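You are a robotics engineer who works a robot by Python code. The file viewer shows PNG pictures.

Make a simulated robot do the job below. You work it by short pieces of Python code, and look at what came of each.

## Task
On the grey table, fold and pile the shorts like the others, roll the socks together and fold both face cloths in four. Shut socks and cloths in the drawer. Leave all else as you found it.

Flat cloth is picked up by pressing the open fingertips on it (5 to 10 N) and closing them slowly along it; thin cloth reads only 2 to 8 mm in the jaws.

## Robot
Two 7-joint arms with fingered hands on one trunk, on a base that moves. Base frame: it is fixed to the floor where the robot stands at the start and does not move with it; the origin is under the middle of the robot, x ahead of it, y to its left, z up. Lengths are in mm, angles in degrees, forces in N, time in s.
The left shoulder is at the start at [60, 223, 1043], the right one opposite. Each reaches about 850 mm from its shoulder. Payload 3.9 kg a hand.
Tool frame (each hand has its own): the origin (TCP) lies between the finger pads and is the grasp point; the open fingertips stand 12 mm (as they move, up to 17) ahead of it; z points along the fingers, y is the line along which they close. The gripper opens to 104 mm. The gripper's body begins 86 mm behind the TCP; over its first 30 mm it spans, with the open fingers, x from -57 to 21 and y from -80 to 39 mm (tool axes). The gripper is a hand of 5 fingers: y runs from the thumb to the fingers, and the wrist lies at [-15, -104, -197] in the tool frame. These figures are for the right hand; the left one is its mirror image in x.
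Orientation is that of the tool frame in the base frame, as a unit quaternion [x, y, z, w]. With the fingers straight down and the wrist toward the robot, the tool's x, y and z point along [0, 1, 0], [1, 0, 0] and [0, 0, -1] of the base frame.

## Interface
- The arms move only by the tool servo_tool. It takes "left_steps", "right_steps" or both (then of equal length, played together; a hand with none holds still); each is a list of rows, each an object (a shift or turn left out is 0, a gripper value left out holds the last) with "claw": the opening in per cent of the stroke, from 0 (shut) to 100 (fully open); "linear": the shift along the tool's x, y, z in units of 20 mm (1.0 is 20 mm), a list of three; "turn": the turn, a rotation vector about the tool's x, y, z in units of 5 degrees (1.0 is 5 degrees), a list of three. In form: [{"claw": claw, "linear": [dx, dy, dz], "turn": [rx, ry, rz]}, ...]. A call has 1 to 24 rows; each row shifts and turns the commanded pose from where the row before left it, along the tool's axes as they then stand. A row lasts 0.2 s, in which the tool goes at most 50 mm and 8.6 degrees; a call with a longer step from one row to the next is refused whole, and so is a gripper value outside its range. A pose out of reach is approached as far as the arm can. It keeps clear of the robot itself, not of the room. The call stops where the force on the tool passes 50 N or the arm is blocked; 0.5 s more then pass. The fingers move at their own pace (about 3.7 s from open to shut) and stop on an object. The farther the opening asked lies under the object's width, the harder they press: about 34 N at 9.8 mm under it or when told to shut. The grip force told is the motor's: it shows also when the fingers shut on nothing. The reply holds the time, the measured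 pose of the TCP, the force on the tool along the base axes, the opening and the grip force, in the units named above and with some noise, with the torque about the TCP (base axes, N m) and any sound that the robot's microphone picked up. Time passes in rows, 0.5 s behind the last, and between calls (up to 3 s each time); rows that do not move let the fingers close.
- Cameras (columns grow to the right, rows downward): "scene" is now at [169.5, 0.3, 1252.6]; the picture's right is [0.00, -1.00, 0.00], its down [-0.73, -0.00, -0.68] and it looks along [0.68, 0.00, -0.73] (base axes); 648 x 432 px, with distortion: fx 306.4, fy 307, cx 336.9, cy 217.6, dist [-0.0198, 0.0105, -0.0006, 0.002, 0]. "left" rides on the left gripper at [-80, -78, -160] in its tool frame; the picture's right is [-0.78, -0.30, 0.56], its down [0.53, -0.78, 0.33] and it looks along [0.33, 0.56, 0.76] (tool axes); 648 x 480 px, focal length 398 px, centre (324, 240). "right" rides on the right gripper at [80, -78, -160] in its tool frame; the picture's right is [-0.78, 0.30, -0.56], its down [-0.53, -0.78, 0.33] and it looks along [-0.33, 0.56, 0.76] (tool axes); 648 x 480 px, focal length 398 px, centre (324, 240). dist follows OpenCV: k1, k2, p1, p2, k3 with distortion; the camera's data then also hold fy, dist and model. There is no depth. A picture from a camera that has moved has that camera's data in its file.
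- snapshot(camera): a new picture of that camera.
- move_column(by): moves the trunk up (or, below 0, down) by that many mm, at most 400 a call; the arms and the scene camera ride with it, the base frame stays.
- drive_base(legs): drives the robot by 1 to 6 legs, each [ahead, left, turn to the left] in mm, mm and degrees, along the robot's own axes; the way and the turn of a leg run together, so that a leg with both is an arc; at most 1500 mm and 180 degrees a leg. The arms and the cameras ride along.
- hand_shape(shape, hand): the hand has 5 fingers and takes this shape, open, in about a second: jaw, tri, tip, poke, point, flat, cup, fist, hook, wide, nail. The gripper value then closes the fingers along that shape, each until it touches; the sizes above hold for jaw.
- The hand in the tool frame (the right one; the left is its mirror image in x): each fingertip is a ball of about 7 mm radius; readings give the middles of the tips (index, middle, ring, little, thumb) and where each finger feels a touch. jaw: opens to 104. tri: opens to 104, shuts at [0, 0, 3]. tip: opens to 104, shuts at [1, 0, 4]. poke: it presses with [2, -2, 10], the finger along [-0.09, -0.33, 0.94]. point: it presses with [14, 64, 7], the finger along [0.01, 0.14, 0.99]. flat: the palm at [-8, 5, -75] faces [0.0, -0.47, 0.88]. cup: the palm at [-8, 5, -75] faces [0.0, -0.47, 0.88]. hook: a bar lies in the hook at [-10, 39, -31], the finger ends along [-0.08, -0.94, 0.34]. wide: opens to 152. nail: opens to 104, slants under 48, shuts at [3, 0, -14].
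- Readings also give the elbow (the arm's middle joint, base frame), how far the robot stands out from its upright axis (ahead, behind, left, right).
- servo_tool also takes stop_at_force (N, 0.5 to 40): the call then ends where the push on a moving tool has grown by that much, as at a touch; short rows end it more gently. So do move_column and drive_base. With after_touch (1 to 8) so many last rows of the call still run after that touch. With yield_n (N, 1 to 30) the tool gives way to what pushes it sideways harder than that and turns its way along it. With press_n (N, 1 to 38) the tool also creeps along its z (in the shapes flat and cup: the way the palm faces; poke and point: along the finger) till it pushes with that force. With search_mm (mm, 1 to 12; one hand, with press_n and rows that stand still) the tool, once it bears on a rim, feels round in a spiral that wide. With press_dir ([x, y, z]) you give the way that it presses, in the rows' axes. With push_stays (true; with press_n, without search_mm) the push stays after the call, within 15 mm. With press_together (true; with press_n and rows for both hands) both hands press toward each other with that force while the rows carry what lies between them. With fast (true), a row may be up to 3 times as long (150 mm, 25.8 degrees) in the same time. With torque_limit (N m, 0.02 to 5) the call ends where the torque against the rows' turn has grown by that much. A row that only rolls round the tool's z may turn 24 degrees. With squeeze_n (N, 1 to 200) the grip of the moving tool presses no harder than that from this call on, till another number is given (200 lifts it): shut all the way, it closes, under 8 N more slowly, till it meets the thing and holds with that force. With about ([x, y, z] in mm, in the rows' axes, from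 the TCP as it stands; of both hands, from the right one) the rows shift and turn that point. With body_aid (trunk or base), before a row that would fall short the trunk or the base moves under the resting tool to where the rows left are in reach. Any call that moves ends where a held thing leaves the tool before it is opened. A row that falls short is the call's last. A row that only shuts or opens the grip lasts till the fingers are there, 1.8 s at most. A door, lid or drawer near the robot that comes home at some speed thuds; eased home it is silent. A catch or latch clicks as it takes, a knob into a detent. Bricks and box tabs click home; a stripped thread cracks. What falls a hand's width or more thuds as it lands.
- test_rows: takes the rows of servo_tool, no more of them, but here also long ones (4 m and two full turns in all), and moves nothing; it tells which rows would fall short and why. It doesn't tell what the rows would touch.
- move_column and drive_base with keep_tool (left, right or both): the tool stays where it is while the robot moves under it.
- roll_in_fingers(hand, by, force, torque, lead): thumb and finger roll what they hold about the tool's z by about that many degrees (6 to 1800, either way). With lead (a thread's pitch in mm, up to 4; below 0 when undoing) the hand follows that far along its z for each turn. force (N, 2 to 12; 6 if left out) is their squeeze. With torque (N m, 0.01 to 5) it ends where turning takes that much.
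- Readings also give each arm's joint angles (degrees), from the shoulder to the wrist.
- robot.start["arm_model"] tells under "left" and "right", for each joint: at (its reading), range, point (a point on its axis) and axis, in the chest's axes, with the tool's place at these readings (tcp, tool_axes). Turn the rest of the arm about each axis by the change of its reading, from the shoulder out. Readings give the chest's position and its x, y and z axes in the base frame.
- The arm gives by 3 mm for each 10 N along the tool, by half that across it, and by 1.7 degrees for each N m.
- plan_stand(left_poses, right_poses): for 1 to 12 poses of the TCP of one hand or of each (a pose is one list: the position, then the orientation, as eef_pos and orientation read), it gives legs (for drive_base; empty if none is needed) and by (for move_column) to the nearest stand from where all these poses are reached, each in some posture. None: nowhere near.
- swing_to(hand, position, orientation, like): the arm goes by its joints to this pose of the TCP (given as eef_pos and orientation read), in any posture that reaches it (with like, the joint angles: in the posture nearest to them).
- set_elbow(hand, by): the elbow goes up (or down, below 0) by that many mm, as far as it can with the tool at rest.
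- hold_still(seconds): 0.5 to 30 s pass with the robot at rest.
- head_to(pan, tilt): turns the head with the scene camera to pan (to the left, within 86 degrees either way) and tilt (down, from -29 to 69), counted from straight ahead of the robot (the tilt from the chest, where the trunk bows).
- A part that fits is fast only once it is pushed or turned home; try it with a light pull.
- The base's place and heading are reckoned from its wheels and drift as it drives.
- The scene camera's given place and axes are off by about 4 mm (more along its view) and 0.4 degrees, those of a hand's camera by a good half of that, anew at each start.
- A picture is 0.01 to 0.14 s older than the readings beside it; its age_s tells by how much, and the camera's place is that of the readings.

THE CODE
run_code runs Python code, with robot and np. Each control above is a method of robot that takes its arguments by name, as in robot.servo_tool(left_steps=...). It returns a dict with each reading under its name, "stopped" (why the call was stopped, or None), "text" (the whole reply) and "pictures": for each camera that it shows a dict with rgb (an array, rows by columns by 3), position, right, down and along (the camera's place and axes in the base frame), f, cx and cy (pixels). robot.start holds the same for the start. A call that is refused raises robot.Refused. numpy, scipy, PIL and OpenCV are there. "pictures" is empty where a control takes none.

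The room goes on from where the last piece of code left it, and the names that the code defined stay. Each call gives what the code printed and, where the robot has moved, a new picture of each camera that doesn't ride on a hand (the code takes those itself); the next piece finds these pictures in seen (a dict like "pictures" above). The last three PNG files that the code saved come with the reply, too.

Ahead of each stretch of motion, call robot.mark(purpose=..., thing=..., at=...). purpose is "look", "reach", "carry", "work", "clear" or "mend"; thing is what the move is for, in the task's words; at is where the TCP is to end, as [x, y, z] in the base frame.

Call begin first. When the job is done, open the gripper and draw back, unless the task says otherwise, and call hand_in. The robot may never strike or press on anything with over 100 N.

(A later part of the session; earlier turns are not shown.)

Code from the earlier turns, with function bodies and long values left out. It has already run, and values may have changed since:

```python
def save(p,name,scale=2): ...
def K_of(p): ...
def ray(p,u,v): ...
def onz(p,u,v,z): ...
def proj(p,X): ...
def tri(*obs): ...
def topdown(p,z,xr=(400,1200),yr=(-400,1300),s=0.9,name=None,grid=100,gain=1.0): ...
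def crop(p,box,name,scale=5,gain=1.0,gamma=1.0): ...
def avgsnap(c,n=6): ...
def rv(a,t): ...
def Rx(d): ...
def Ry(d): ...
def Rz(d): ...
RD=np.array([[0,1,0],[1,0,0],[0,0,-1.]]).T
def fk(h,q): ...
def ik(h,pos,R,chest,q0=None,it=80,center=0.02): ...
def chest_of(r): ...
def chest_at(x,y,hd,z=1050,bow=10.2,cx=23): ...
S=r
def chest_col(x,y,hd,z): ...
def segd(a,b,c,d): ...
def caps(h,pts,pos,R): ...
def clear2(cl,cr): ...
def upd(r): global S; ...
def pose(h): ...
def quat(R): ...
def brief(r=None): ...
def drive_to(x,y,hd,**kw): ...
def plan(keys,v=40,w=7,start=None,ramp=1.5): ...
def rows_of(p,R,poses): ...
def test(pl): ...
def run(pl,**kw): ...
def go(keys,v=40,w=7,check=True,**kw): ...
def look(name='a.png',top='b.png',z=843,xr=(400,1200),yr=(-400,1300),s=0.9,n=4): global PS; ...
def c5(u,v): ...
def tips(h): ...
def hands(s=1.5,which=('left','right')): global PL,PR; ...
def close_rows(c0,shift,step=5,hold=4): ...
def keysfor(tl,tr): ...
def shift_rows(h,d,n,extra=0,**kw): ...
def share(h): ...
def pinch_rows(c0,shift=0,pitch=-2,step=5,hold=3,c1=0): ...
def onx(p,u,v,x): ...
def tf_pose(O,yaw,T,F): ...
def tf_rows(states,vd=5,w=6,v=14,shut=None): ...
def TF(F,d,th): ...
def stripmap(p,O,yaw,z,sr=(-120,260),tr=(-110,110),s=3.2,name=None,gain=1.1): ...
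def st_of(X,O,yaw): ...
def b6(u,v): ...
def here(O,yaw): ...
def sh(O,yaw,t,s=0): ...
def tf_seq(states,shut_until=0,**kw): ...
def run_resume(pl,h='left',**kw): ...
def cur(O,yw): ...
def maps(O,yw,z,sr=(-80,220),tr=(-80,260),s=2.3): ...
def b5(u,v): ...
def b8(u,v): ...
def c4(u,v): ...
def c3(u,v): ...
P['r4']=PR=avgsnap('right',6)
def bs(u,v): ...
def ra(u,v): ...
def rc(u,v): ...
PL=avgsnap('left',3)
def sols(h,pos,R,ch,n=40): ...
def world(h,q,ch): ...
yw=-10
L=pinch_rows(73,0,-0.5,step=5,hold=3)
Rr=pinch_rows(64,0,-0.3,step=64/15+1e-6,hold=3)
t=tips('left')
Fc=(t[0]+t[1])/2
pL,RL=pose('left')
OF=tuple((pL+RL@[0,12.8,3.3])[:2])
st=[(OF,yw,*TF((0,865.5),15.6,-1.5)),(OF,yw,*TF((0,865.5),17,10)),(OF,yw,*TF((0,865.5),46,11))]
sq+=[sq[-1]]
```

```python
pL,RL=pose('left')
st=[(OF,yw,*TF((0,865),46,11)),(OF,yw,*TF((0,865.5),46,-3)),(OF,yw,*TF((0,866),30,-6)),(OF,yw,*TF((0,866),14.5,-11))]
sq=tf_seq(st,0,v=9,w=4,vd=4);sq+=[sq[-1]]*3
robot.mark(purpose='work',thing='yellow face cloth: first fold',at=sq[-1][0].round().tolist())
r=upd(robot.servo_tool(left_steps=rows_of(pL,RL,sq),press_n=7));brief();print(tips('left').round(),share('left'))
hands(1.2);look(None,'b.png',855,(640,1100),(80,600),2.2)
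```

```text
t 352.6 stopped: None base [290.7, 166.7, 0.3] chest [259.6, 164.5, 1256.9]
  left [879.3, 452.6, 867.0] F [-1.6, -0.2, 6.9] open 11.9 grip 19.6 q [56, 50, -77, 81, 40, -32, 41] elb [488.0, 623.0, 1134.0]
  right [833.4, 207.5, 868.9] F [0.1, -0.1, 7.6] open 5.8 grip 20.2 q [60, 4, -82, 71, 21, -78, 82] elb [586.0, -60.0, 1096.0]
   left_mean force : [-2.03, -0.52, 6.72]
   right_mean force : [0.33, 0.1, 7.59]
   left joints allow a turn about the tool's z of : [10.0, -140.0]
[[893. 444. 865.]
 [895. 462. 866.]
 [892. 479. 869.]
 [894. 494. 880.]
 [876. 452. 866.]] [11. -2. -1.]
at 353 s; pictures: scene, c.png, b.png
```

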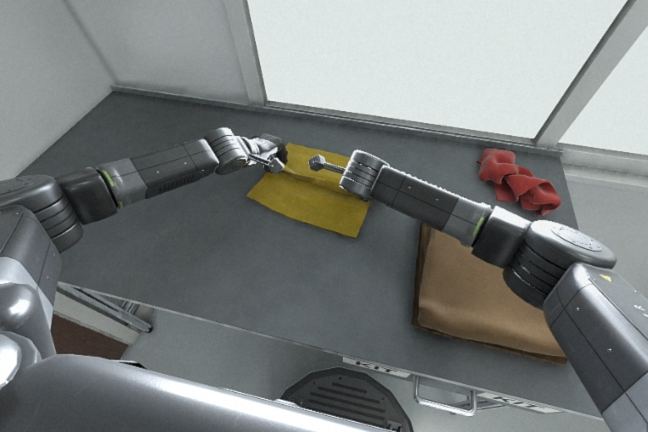

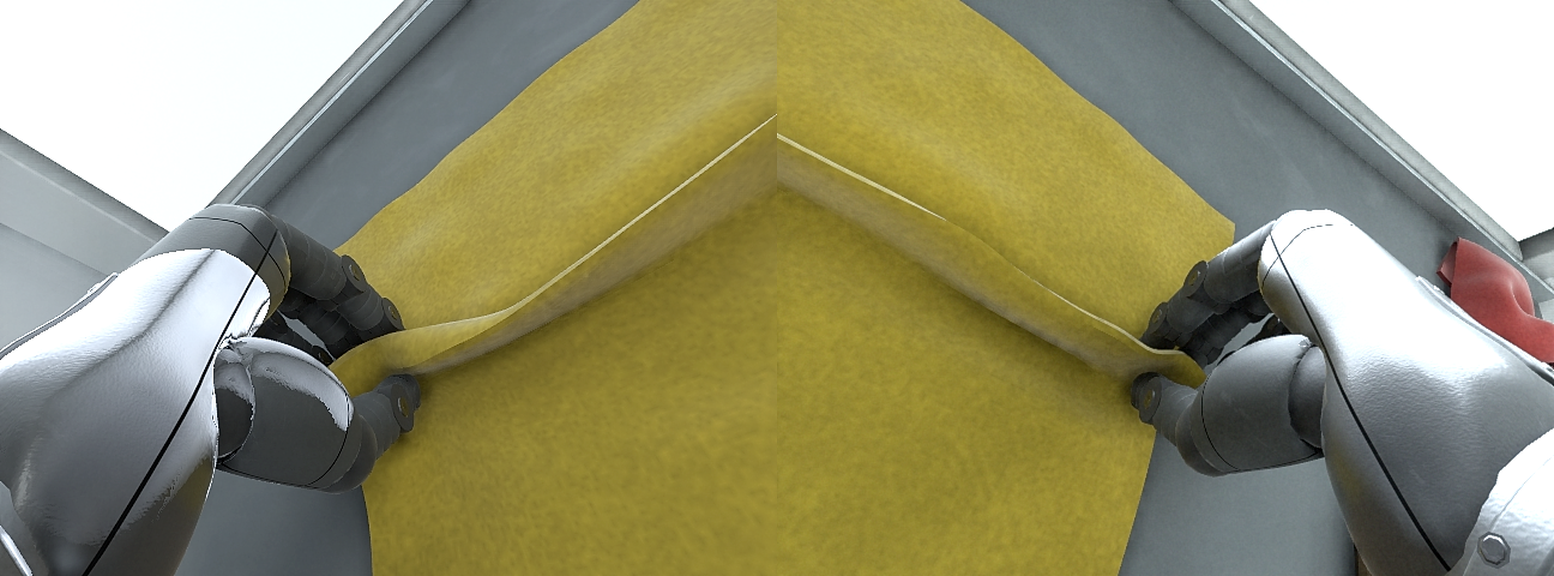

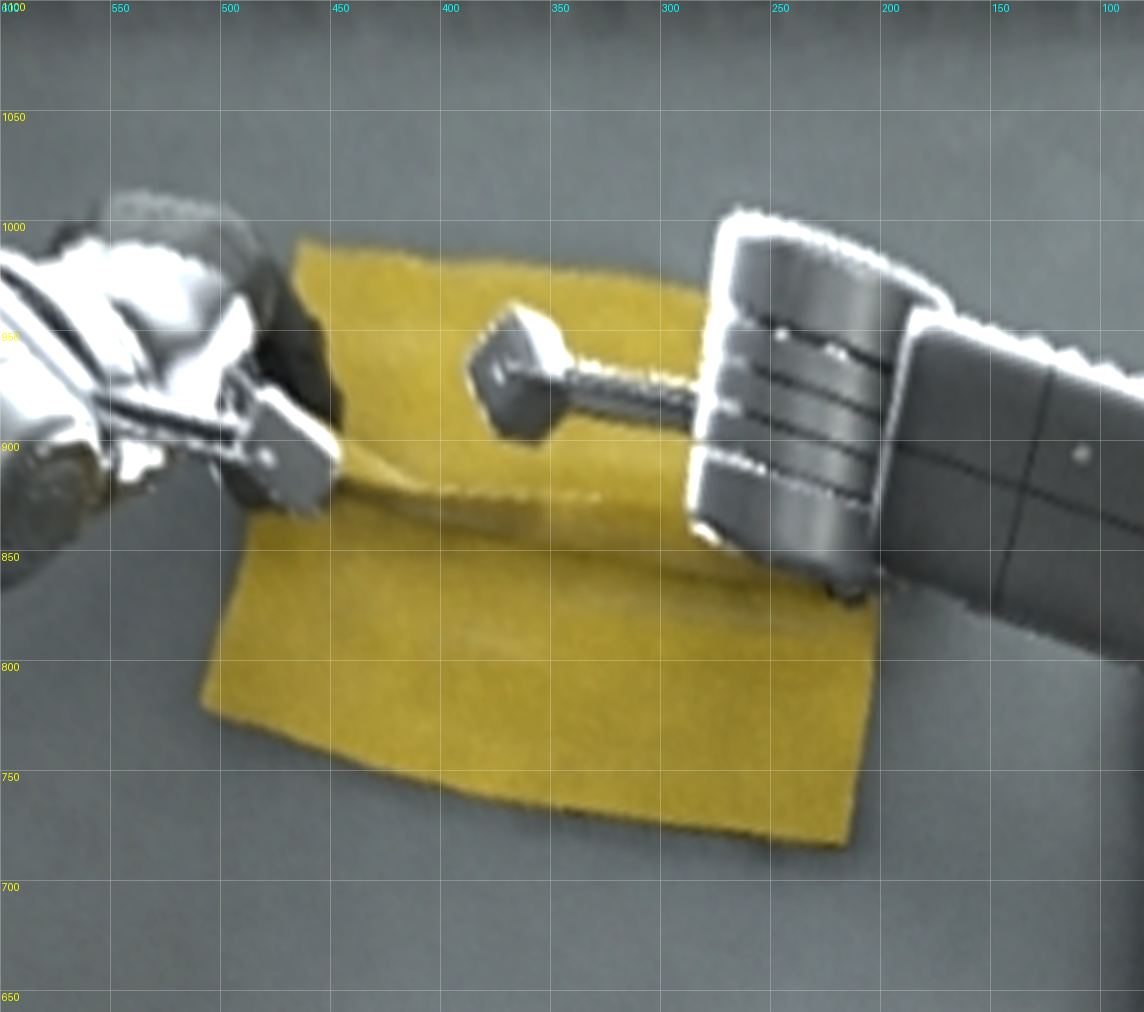

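```python
def pair(c,yaw,z,tilt=0,d=251,claw=0):
    v=Rz(yaw)@[0,1,0.];c=np.array([c[0],c[1],z],float);R=Rz(yaw)@RD@Rx(tilt)
    return (c+v*d/2,R,claw),(c-v*d/2,R,claw)
def pairs(L):
    K=[pair(*a) for a in L];return {'left':[k[0] for k in K],'right':[k[1] for k in K]}
robot.mark(purpose='work',thing='yellow face cloth: first fold',at=[885,465,997])
r=go(pairs([((859,331),-9,905,-5,250),((885,340),0,997,-5,251)]),v=[14,22],w=5);brief()
look('a.png',None);hands(1.2)
```

```text
t 355.6 stopped: None base [290.7, 166.7, 0.3] chest [262.3, 165.0, 1256.2]
  left [885.2, 466.2, 992.8] F [-0.3, -0.7, -0.2] open 9.7 grip 19.6 q [70, 52, -73, 89, 50, -57, 43] elb [502.0, 634.0, 1186.0]
  right [886.1, 212.6, 992.2] F [0.0, 0.2, -0.4] open 5.4 grip 20.1 q [72, 5, -76, 72, 31, -78, 66] elb [614.0, -66.0, 1160.0]
   left joints allow a turn about the tool's z of : [100.0, -130.0]
   right joints allow a turn about the tool's z of : [60.0, -100.0]
at 356 s; pictures: scene, a.png, c.png
```

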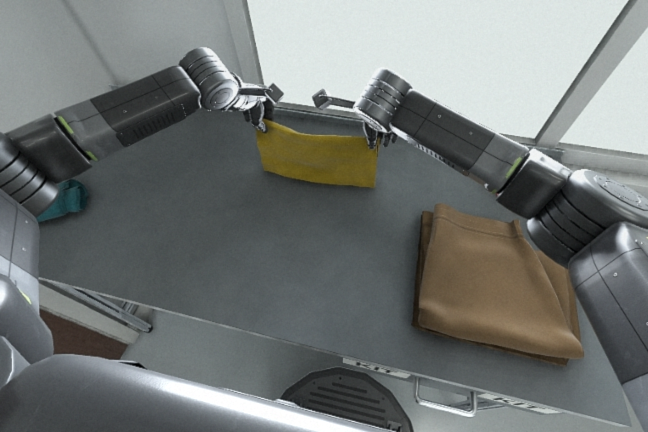

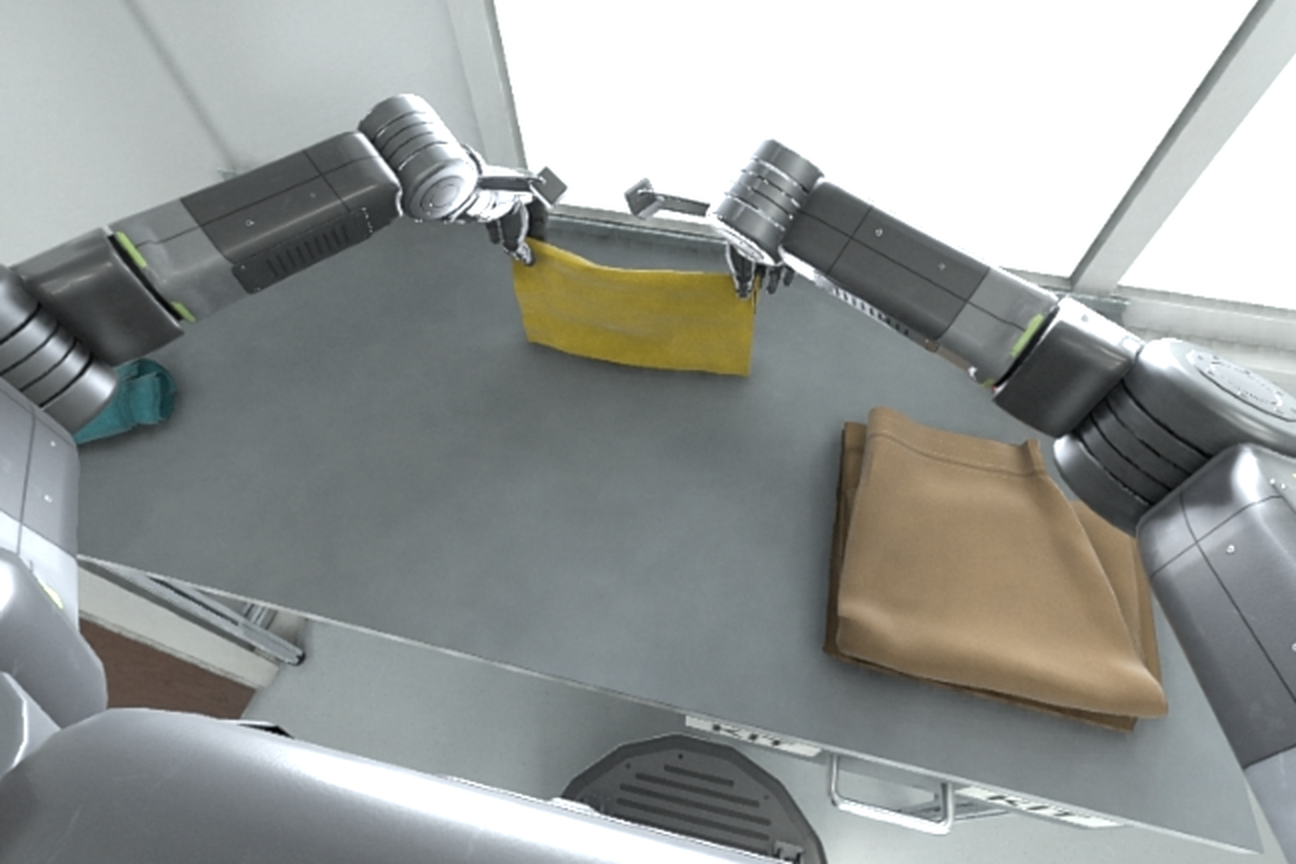

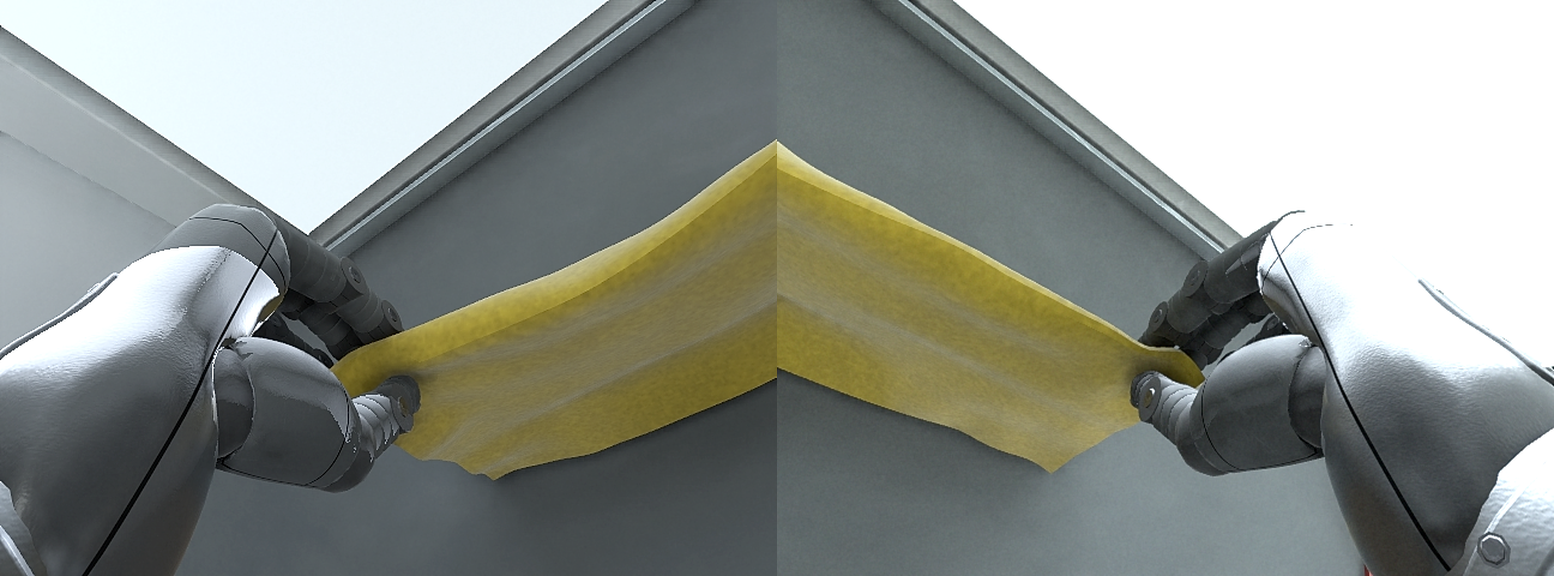

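```python
K=pairs([((850,341),0,968,-12,251),((790,343),0,922,-24,251),((740,344),0,890,-32,251),((708,345),0,876,-35,251)])
pl=plan(K,18,5);print(len(pl['left']),test(pl))
def sim(pl,step=3,show=True):
    ch=chest_of(S);q={h:np.array(S[h+'_joint angles']) for h in ('left','right')};N=len(next(iter(pl.values())))
    for i in range(N):
        C={};o=[]
        for h in ('left','right'):
            if h in pl: q[h],e,_=ik(h,pl[h][i][0],pl[h][i][1],ch,q[h],center=0.003)
            else: e=0
            p,R,pts=world(h,q[h],ch);C[h]=caps(h,pts,p,R)
            if h in pl:o.append(f'{h[0]} e{e:.0f} q{q[h].round().astype(int).tolist()} elb{pts[3].round().astype(int).tolist()} wr{pts[5].round().astype(int).tolist()}')
        if i%step==0 or i==N-1: print(i,' | '.join(o),'gap',round(clear2(C['left'],C['right'])))
sim(pl)
```

```text
14 every row is in reach
0 l e0 q[69, 53, -73, 90, 49, -56, 44] elb[498, 638, 1183] wr[757, 480, 1176] | r e0 q[72, 5, -77, 73, 30, -77, 68] elb[614, -67, 1156] wr[759, 198, 1176] gap 28
3 l e0 q[58, 60, -72, 103, 30, -49, 60] elb[452, 664, 1167] wr[691, 482, 1127] | r e0 q[66, 9, -83, 87, 16, -80, 80] elb[601, -88, 1125] wr[691, 201, 1127] gap 27
6 l e0 q[44, 65, -69, 111, 6, -45, 77] elb[410, 678, 1150] wr[629, 483, 1073] | r e0 q[59, 10, -88, 95, 1, -84, 88] elb[582, -96, 1091] wr[629, 202, 1073] gap 27
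9 l e0 q[29, 68, -66, 115, -20, -45, 95] elb[374, 684, 1136] wr[571, 484, 1022] | r e0 q[52, 11, -93, 98, -15, -89, 93] elb[556, -98, 1053] wr[571, 203, 1022] gap 27
12 l e0 q[17, 69, -64, 117, -42, -49, 109] elb[344, 687, 1129] wr[515, 485, 981] | r e0 q[43, 10, -95, 100, -30, -92, 95] elb[521, -97, 1015] wr[515, 204, 981] gap 27
13 l e0 q[15, 69, -64, 117, -44, -50, 111] elb[341, 687, 1128] wr[509, 485, 978] | r e0 q[41, 10, -94, 100, -32, -92, 94] elb[512, -97, 1008] wr[509, 205, 978] gap 27
at 356 s; pictures: scene
```

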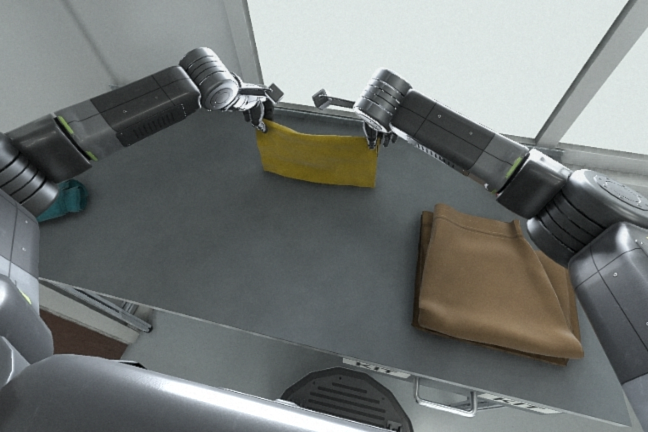

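```python
K=pairs([((850,341),0,968,-11,251),((790,343),0,922,-21,251),((742,344),0,890,-27,251),((712,345),0,876,-30,251)])
robot.mark(purpose='work',thing='yellow face cloth: first fold',at=[712,470,876])
r=go(K,18,5);brief()
look(None,'b.png',858,(560,1020),(80,600),2.2);hands(1.2)
```

```text
t 360.1 stopped: None base [290.7, 166.7, 0.3] chest [259.9, 165.1, 1257.0]
  left [712.0, 470.6, 875.8] F [-0.8, -0.5, 1.1] open 9.4 grip 20.1 q [25, 70, -71, 118, -34, -48, 106] elb [356.0, 689.0, 1145.0]
  right [711.3, 220.1, 876.7] F [0.4, -0.1, 0.1] open 2.5 grip 20.2 q [50, 10, -100, 101, -18, -94, 100] elb [548.0, -95.0, 1045.0]
   left joints allow a turn about the tool's z of : [300.0, -120.0]
   right joints allow a turn about the tool's z of : [60.0, -120.0]
at 360 s; pictures: scene, b.png, c.png
```

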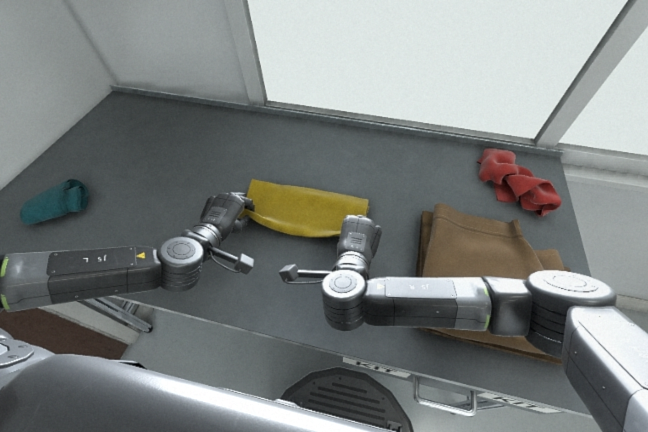

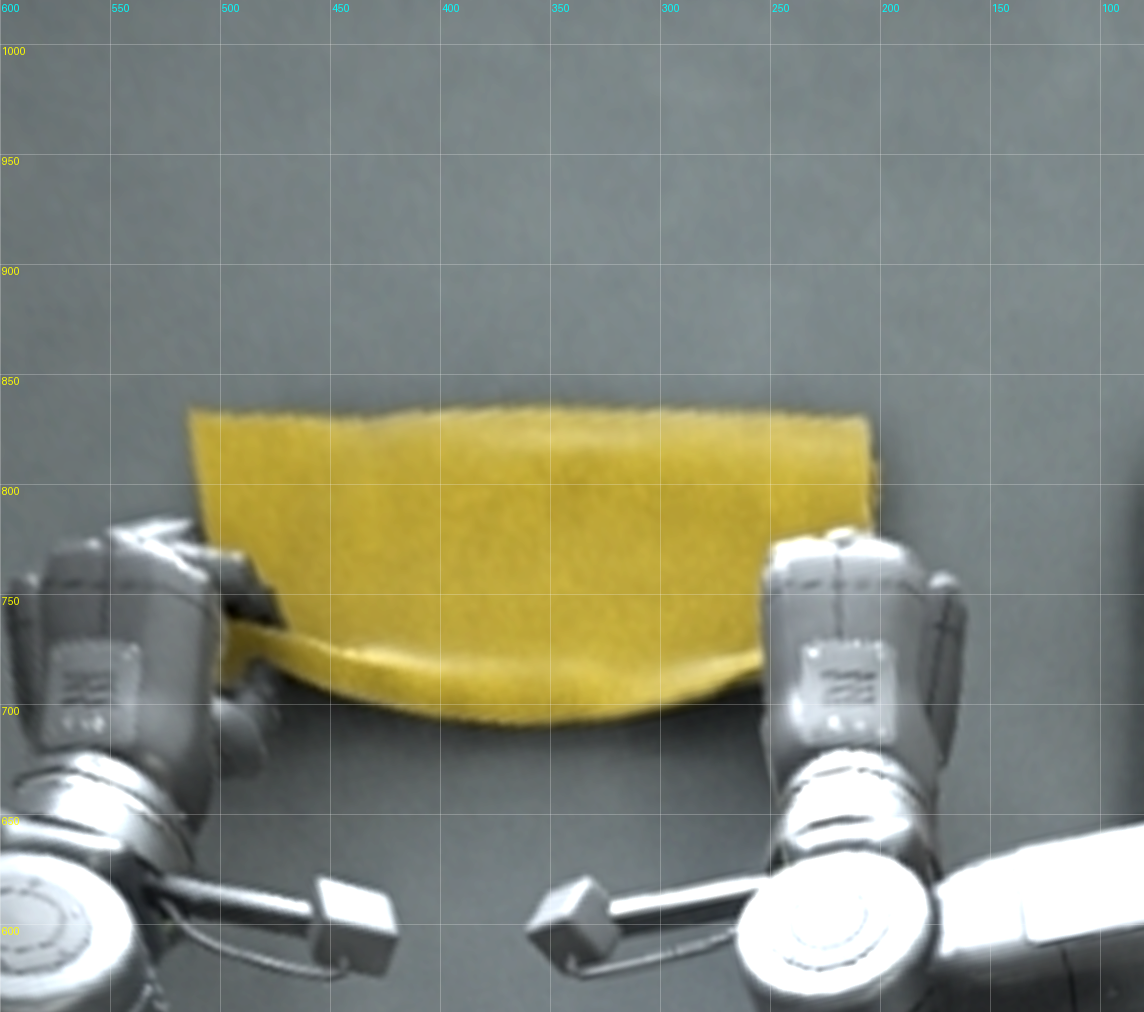

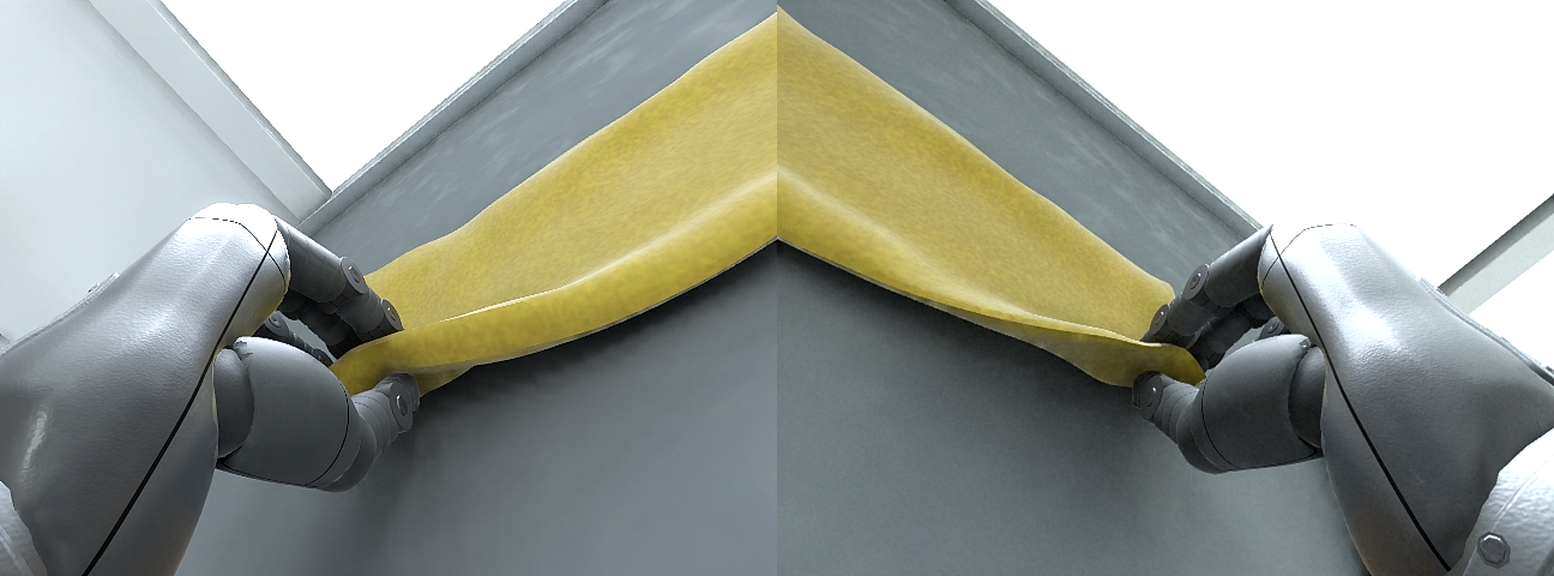

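```python
PS=avgsnap('scene',10);crop(PS,(235,170,385,245),'a.png',10,1.6,0.85)
PR=avgsnap('right',4);crop(PR,(100,120,380,340),'b.png',4.5,1.3,0.85)
PL=avgsnap('left',4);crop(PL,(270,110,550,350),'c.png',4.5,1.2,0.85)
```

```text
at 360 s; pictures: a.png, b.png, c.png
```

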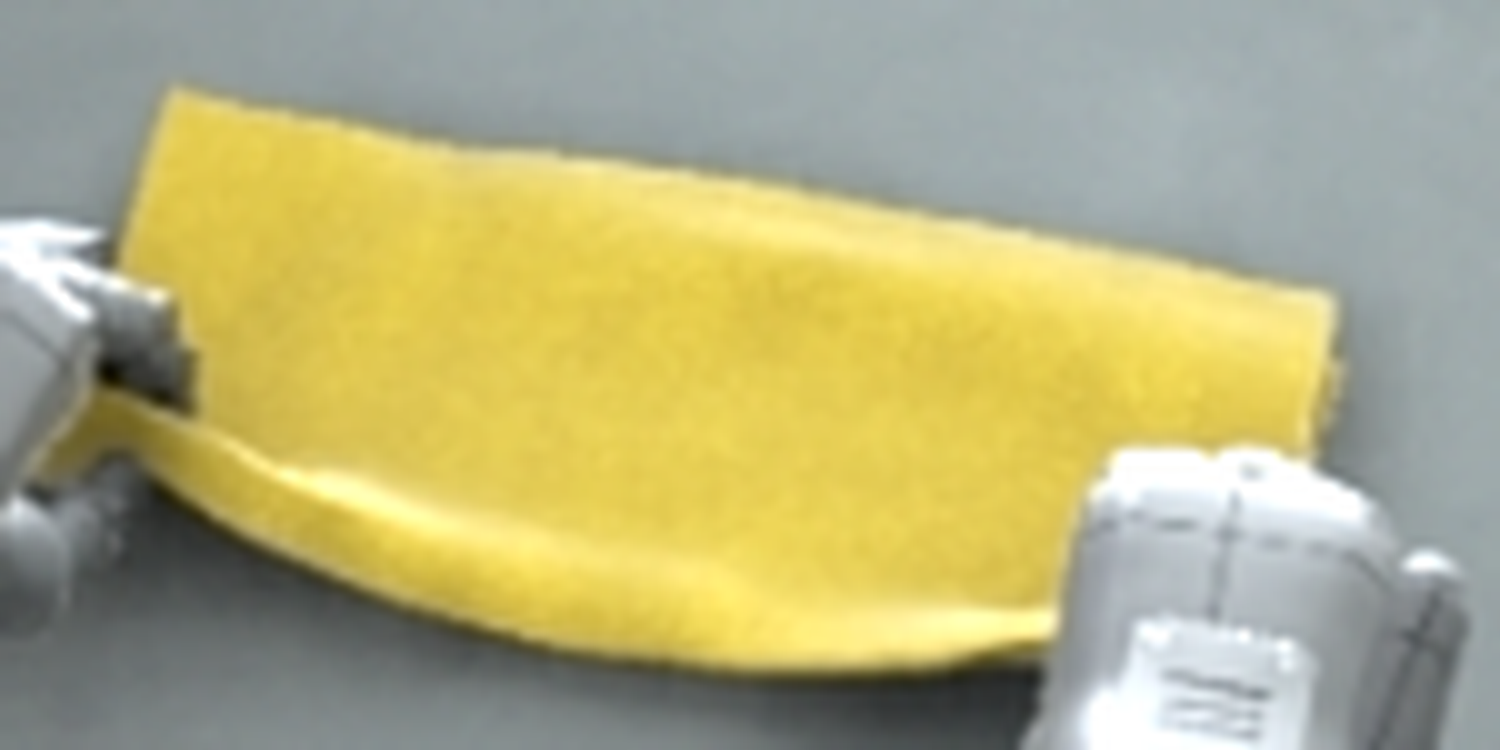

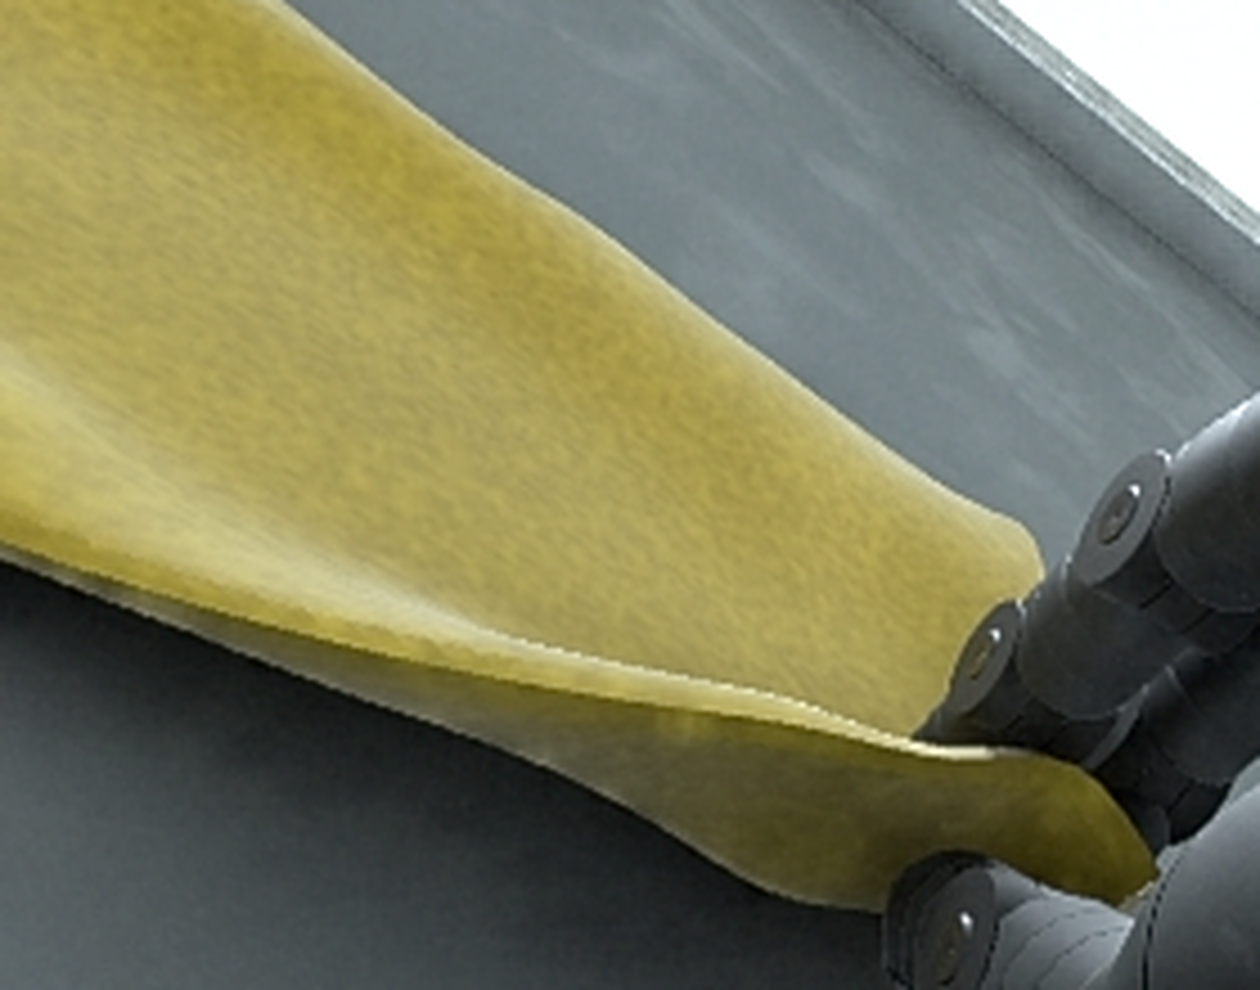

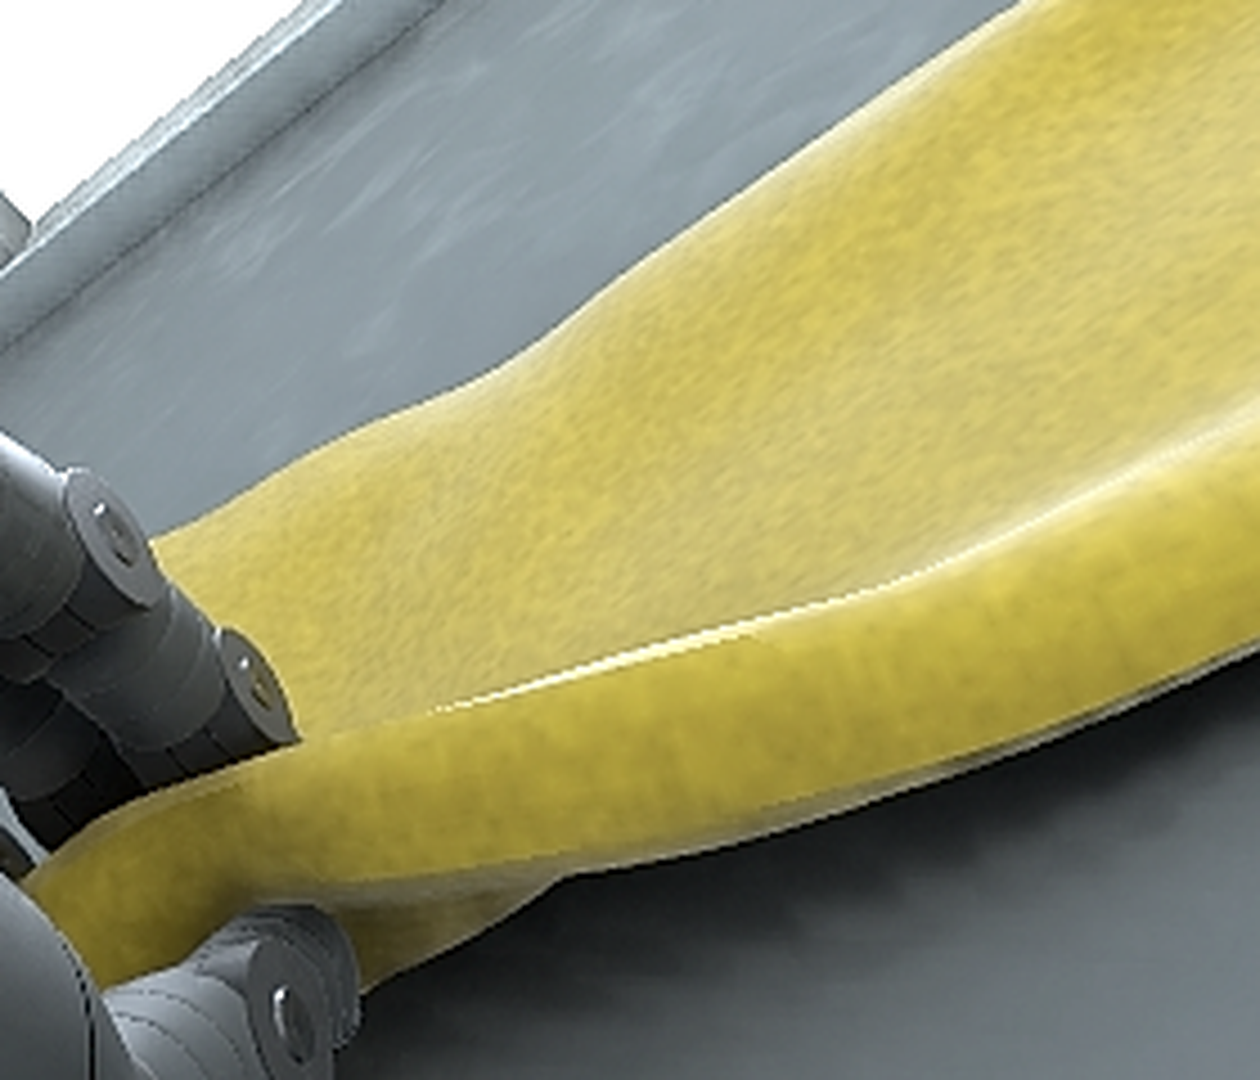

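```python
def s10(u,v): return 235+u/10-0.45,170+v/10-0.45
X,e=tri((PR,100+1012/4.5,120+520/4.5),(PS,*s10(1335,297)));print(X.round(),e)
# far hem: match by epipolar: for heights z, hem x from scene vs hand cams
for z in (858,864,870,876,882):
    a=[onz(PS,*s10(*uv),z) for uv in ((300,118),(480,147),(750,182),(1000,228),(1250,282))]
    b=[onz(PR,100+u/4.5,120+v/4.5,z) for u,v in ((290,3),(580,215),(850,440))]
    c=[onz(PL,270+u/4.5,110+v/4.5,z) for u,v in ((200,515),(400,412),(600,285),(1000,10))]
    print(z,'scene',[tuple(p[:2].round().astype(int).tolist()) for p in a],'R',[tuple(p[:2].round().astype(int).tolist()) for p in b],'L',[tuple(p[:2].round().astype(int).tolist()) for p in c])
```

```text
[822. 204. 866.] [1.3, 1.3]
858 scene [(831, 478), (831, 429), (835, 357), (834, 292), (830, 227)] R [(846, 339), (842, 286), (829, 231)] L [(868, 505), (852, 458), (847, 417), (844, 345)]
864 scene [(826, 475), (826, 426), (830, 356), (829, 291), (825, 227)] R [(832, 337), (828, 287), (816, 234)] L [(852, 499), (837, 455), (832, 416), (830, 348)]
870 scene [(821, 472), (822, 424), (825, 354), (824, 289), (820, 226)] R [(818, 335), (814, 287), (802, 238)] L [(837, 493), (822, 451), (818, 414), (816, 350)]
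876 scene [(816, 469), (817, 421), (820, 352), (819, 288), (816, 226)] R [(804, 333), (800, 288), (789, 241)] L [(821, 487), (808, 448), (803, 413), (801, 352)]
882 scene [(811, 466), (812, 419), (815, 350), (814, 287), (811, 225)] R [(790, 331), (786, 289), (776, 245)] L [(806, 482), (793, 444), (789, 412), (787, 355)]
at 360 s; pictures: none, as the robot has not moved
```

```python
def handcam(h,pos,R,like):
    p,Rn=pose(h);c=dict(like);T=R@Rn.T
    c['position']=np.array(pos)+T@(np.array(like['position'])-p)
    for k in ('right','down','along'): c[k]=T@np.array(like[k])
    return c
cR=handcam('right',(886.1,212.6,992.2),RD@Rx(-5),PR);cL=handcam('left',(885.2,466.2,992.8),RD@Rx(-5),PL)
sc=dict(PS);sc['position']=np.array(PS['position'])+[2.4,0,-0.8]
print(tri((cR,(1053-777)/1.2,473/1.2),(sc,750/2,377/2)))
print(tri((cL,495/1.2,480/1.2),(sc,528/2,341/2)))
for x in (860,870,880,890):
    print(x,onx(sc,320,184,x).round(),onx(cR,0,370/1.2,x).round(),onx(cL,647,380/1.2,x).round())
```

```text
(array([872.5, 192.3, 856.5]), [1.9, 1.9])
(array([870. , 494.4, 856.3]), [1.5, 1.5])
860 [860. 336. 851.] [860. 340. 865.] [860. 340. 840.]
870 [870. 339. 839.] [870. 347. 822.] [870. 333. 794.]
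880 [880. 342. 827.] [880. 354. 779.] [880. 326. 749.]
890 [890. 345. 815.] [890. 361. 736.] [890. 320. 704.]
at 360 s; pictures: none, as the robot has not moved
```

```python
robot.mark(purpose='mend',thing='yellow face cloth: free the turned-under hem',at=[915,470,1020])
r=go(pairs([((770,345),0,945,-22,251),((850,345),0,1010,-14,251),((915,345),0,1020,-12,251)]),v=[26,26,18],w=5);brief()
look('a.png',None);hands(1.2)
```

```text
t 364.0 stopped: None base [290.7, 166.7, 0.3] chest [262.3, 165.0, 1257.2]
  left [915.5, 470.7, 1020.9] F [-0.5, -0.7, 0.2] open 6.8 grip 19.8 q [70, 51, -71, 87, 46, -52, 43] elb [504.0, 631.0, 1187.0]
  right [915.3, 220.2, 1019.2] F [0.5, -0.2, -0.4] open 1.8 grip 19.9 q [73, 3, -76, 69, 25, -74, 67] elb [616.0, -56.0, 1168.0]
   left joints allow a turn about the tool's z of : [90.0, -130.0]
   right joints allow a turn about the tool's z of : [50.0, -90.0]
at 365 s; pictures: scene, a.png, c.png
```

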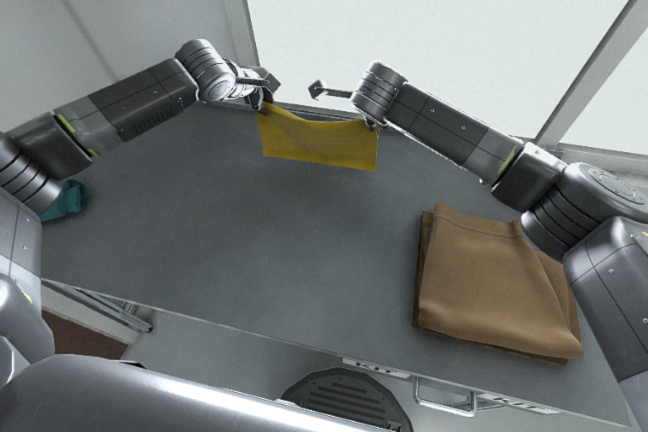

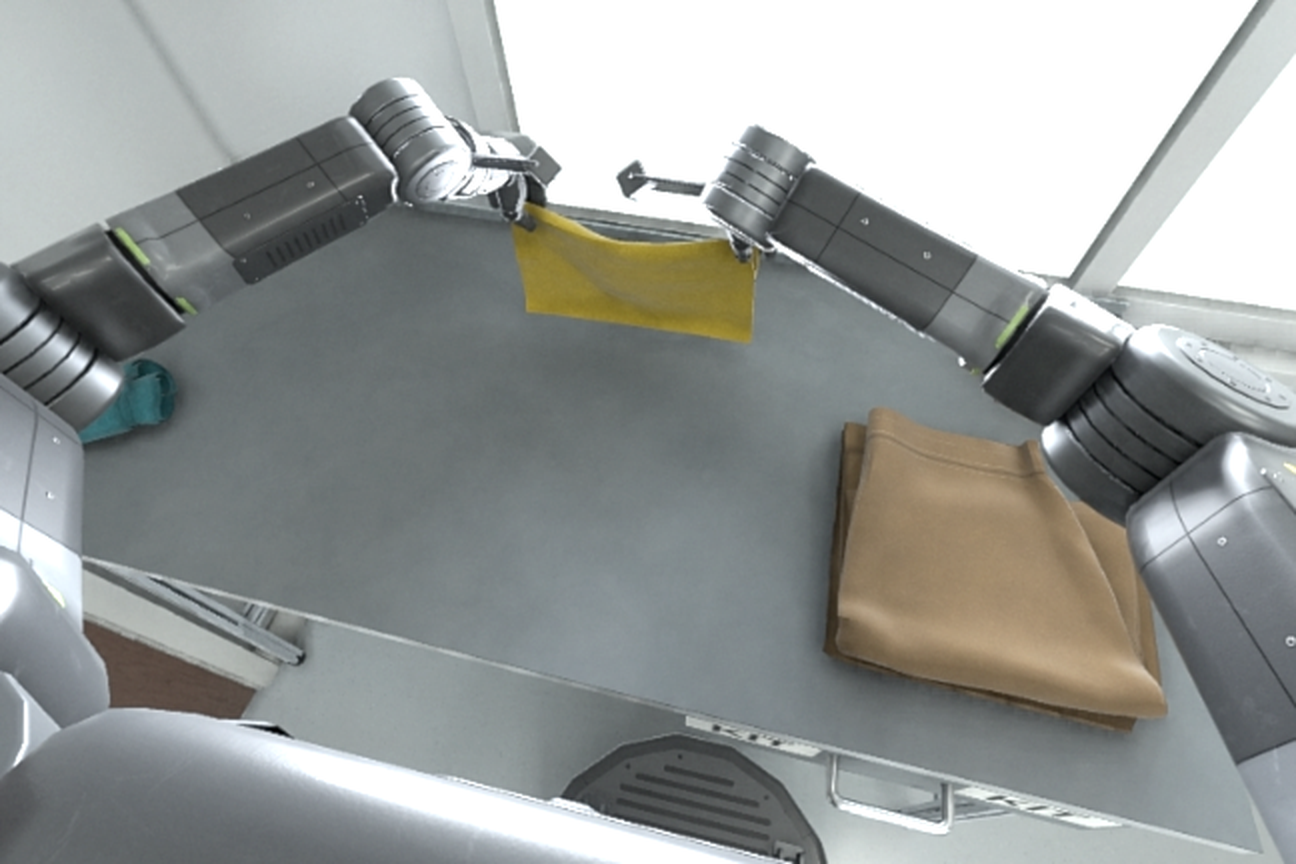

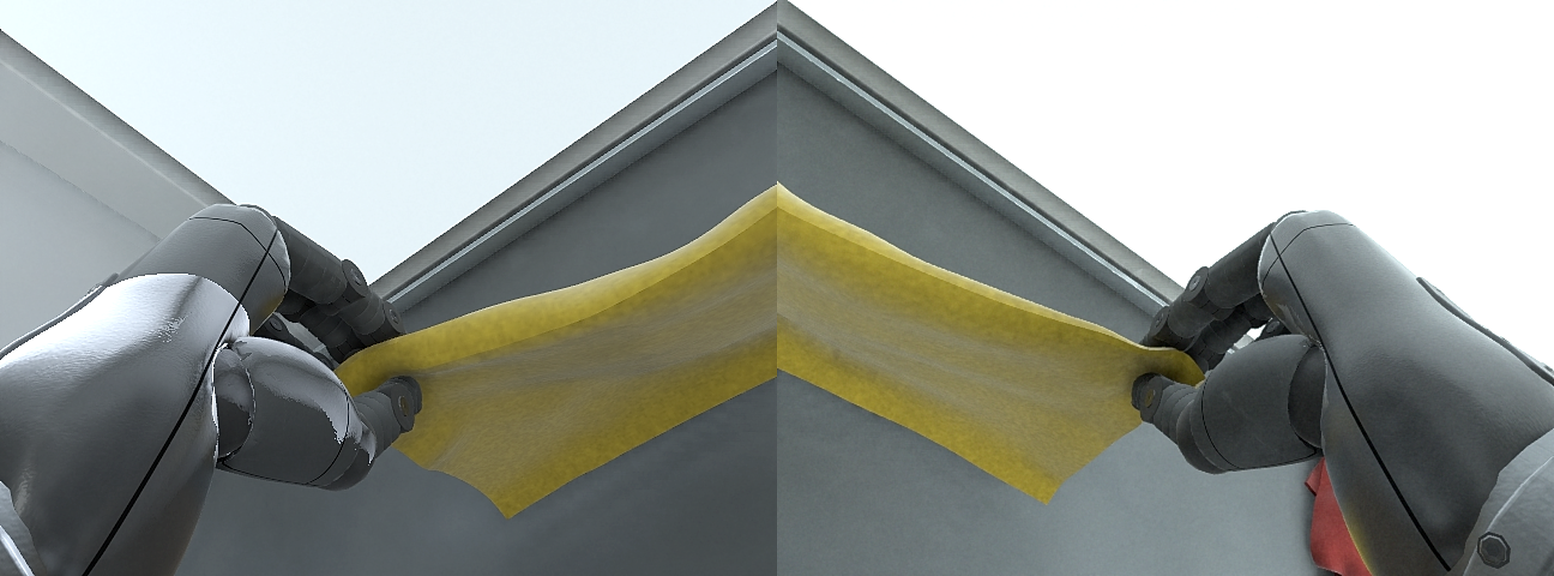

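```python
PS=avgsnap('scene',6);PR=avgsnap('right',2);PL=avgsnap('left',2)
crop(PS,(245,90,395,180),'a.png',9,1.6,0.85);crop(PR,(130,270,360,440),'b.png',5,1.4,0.85);crop(PL,(290,280,520,450),'c.png',5,1.4,0.85)
```

```text
at 365 s; pictures: a.png, b.png, c.png
```

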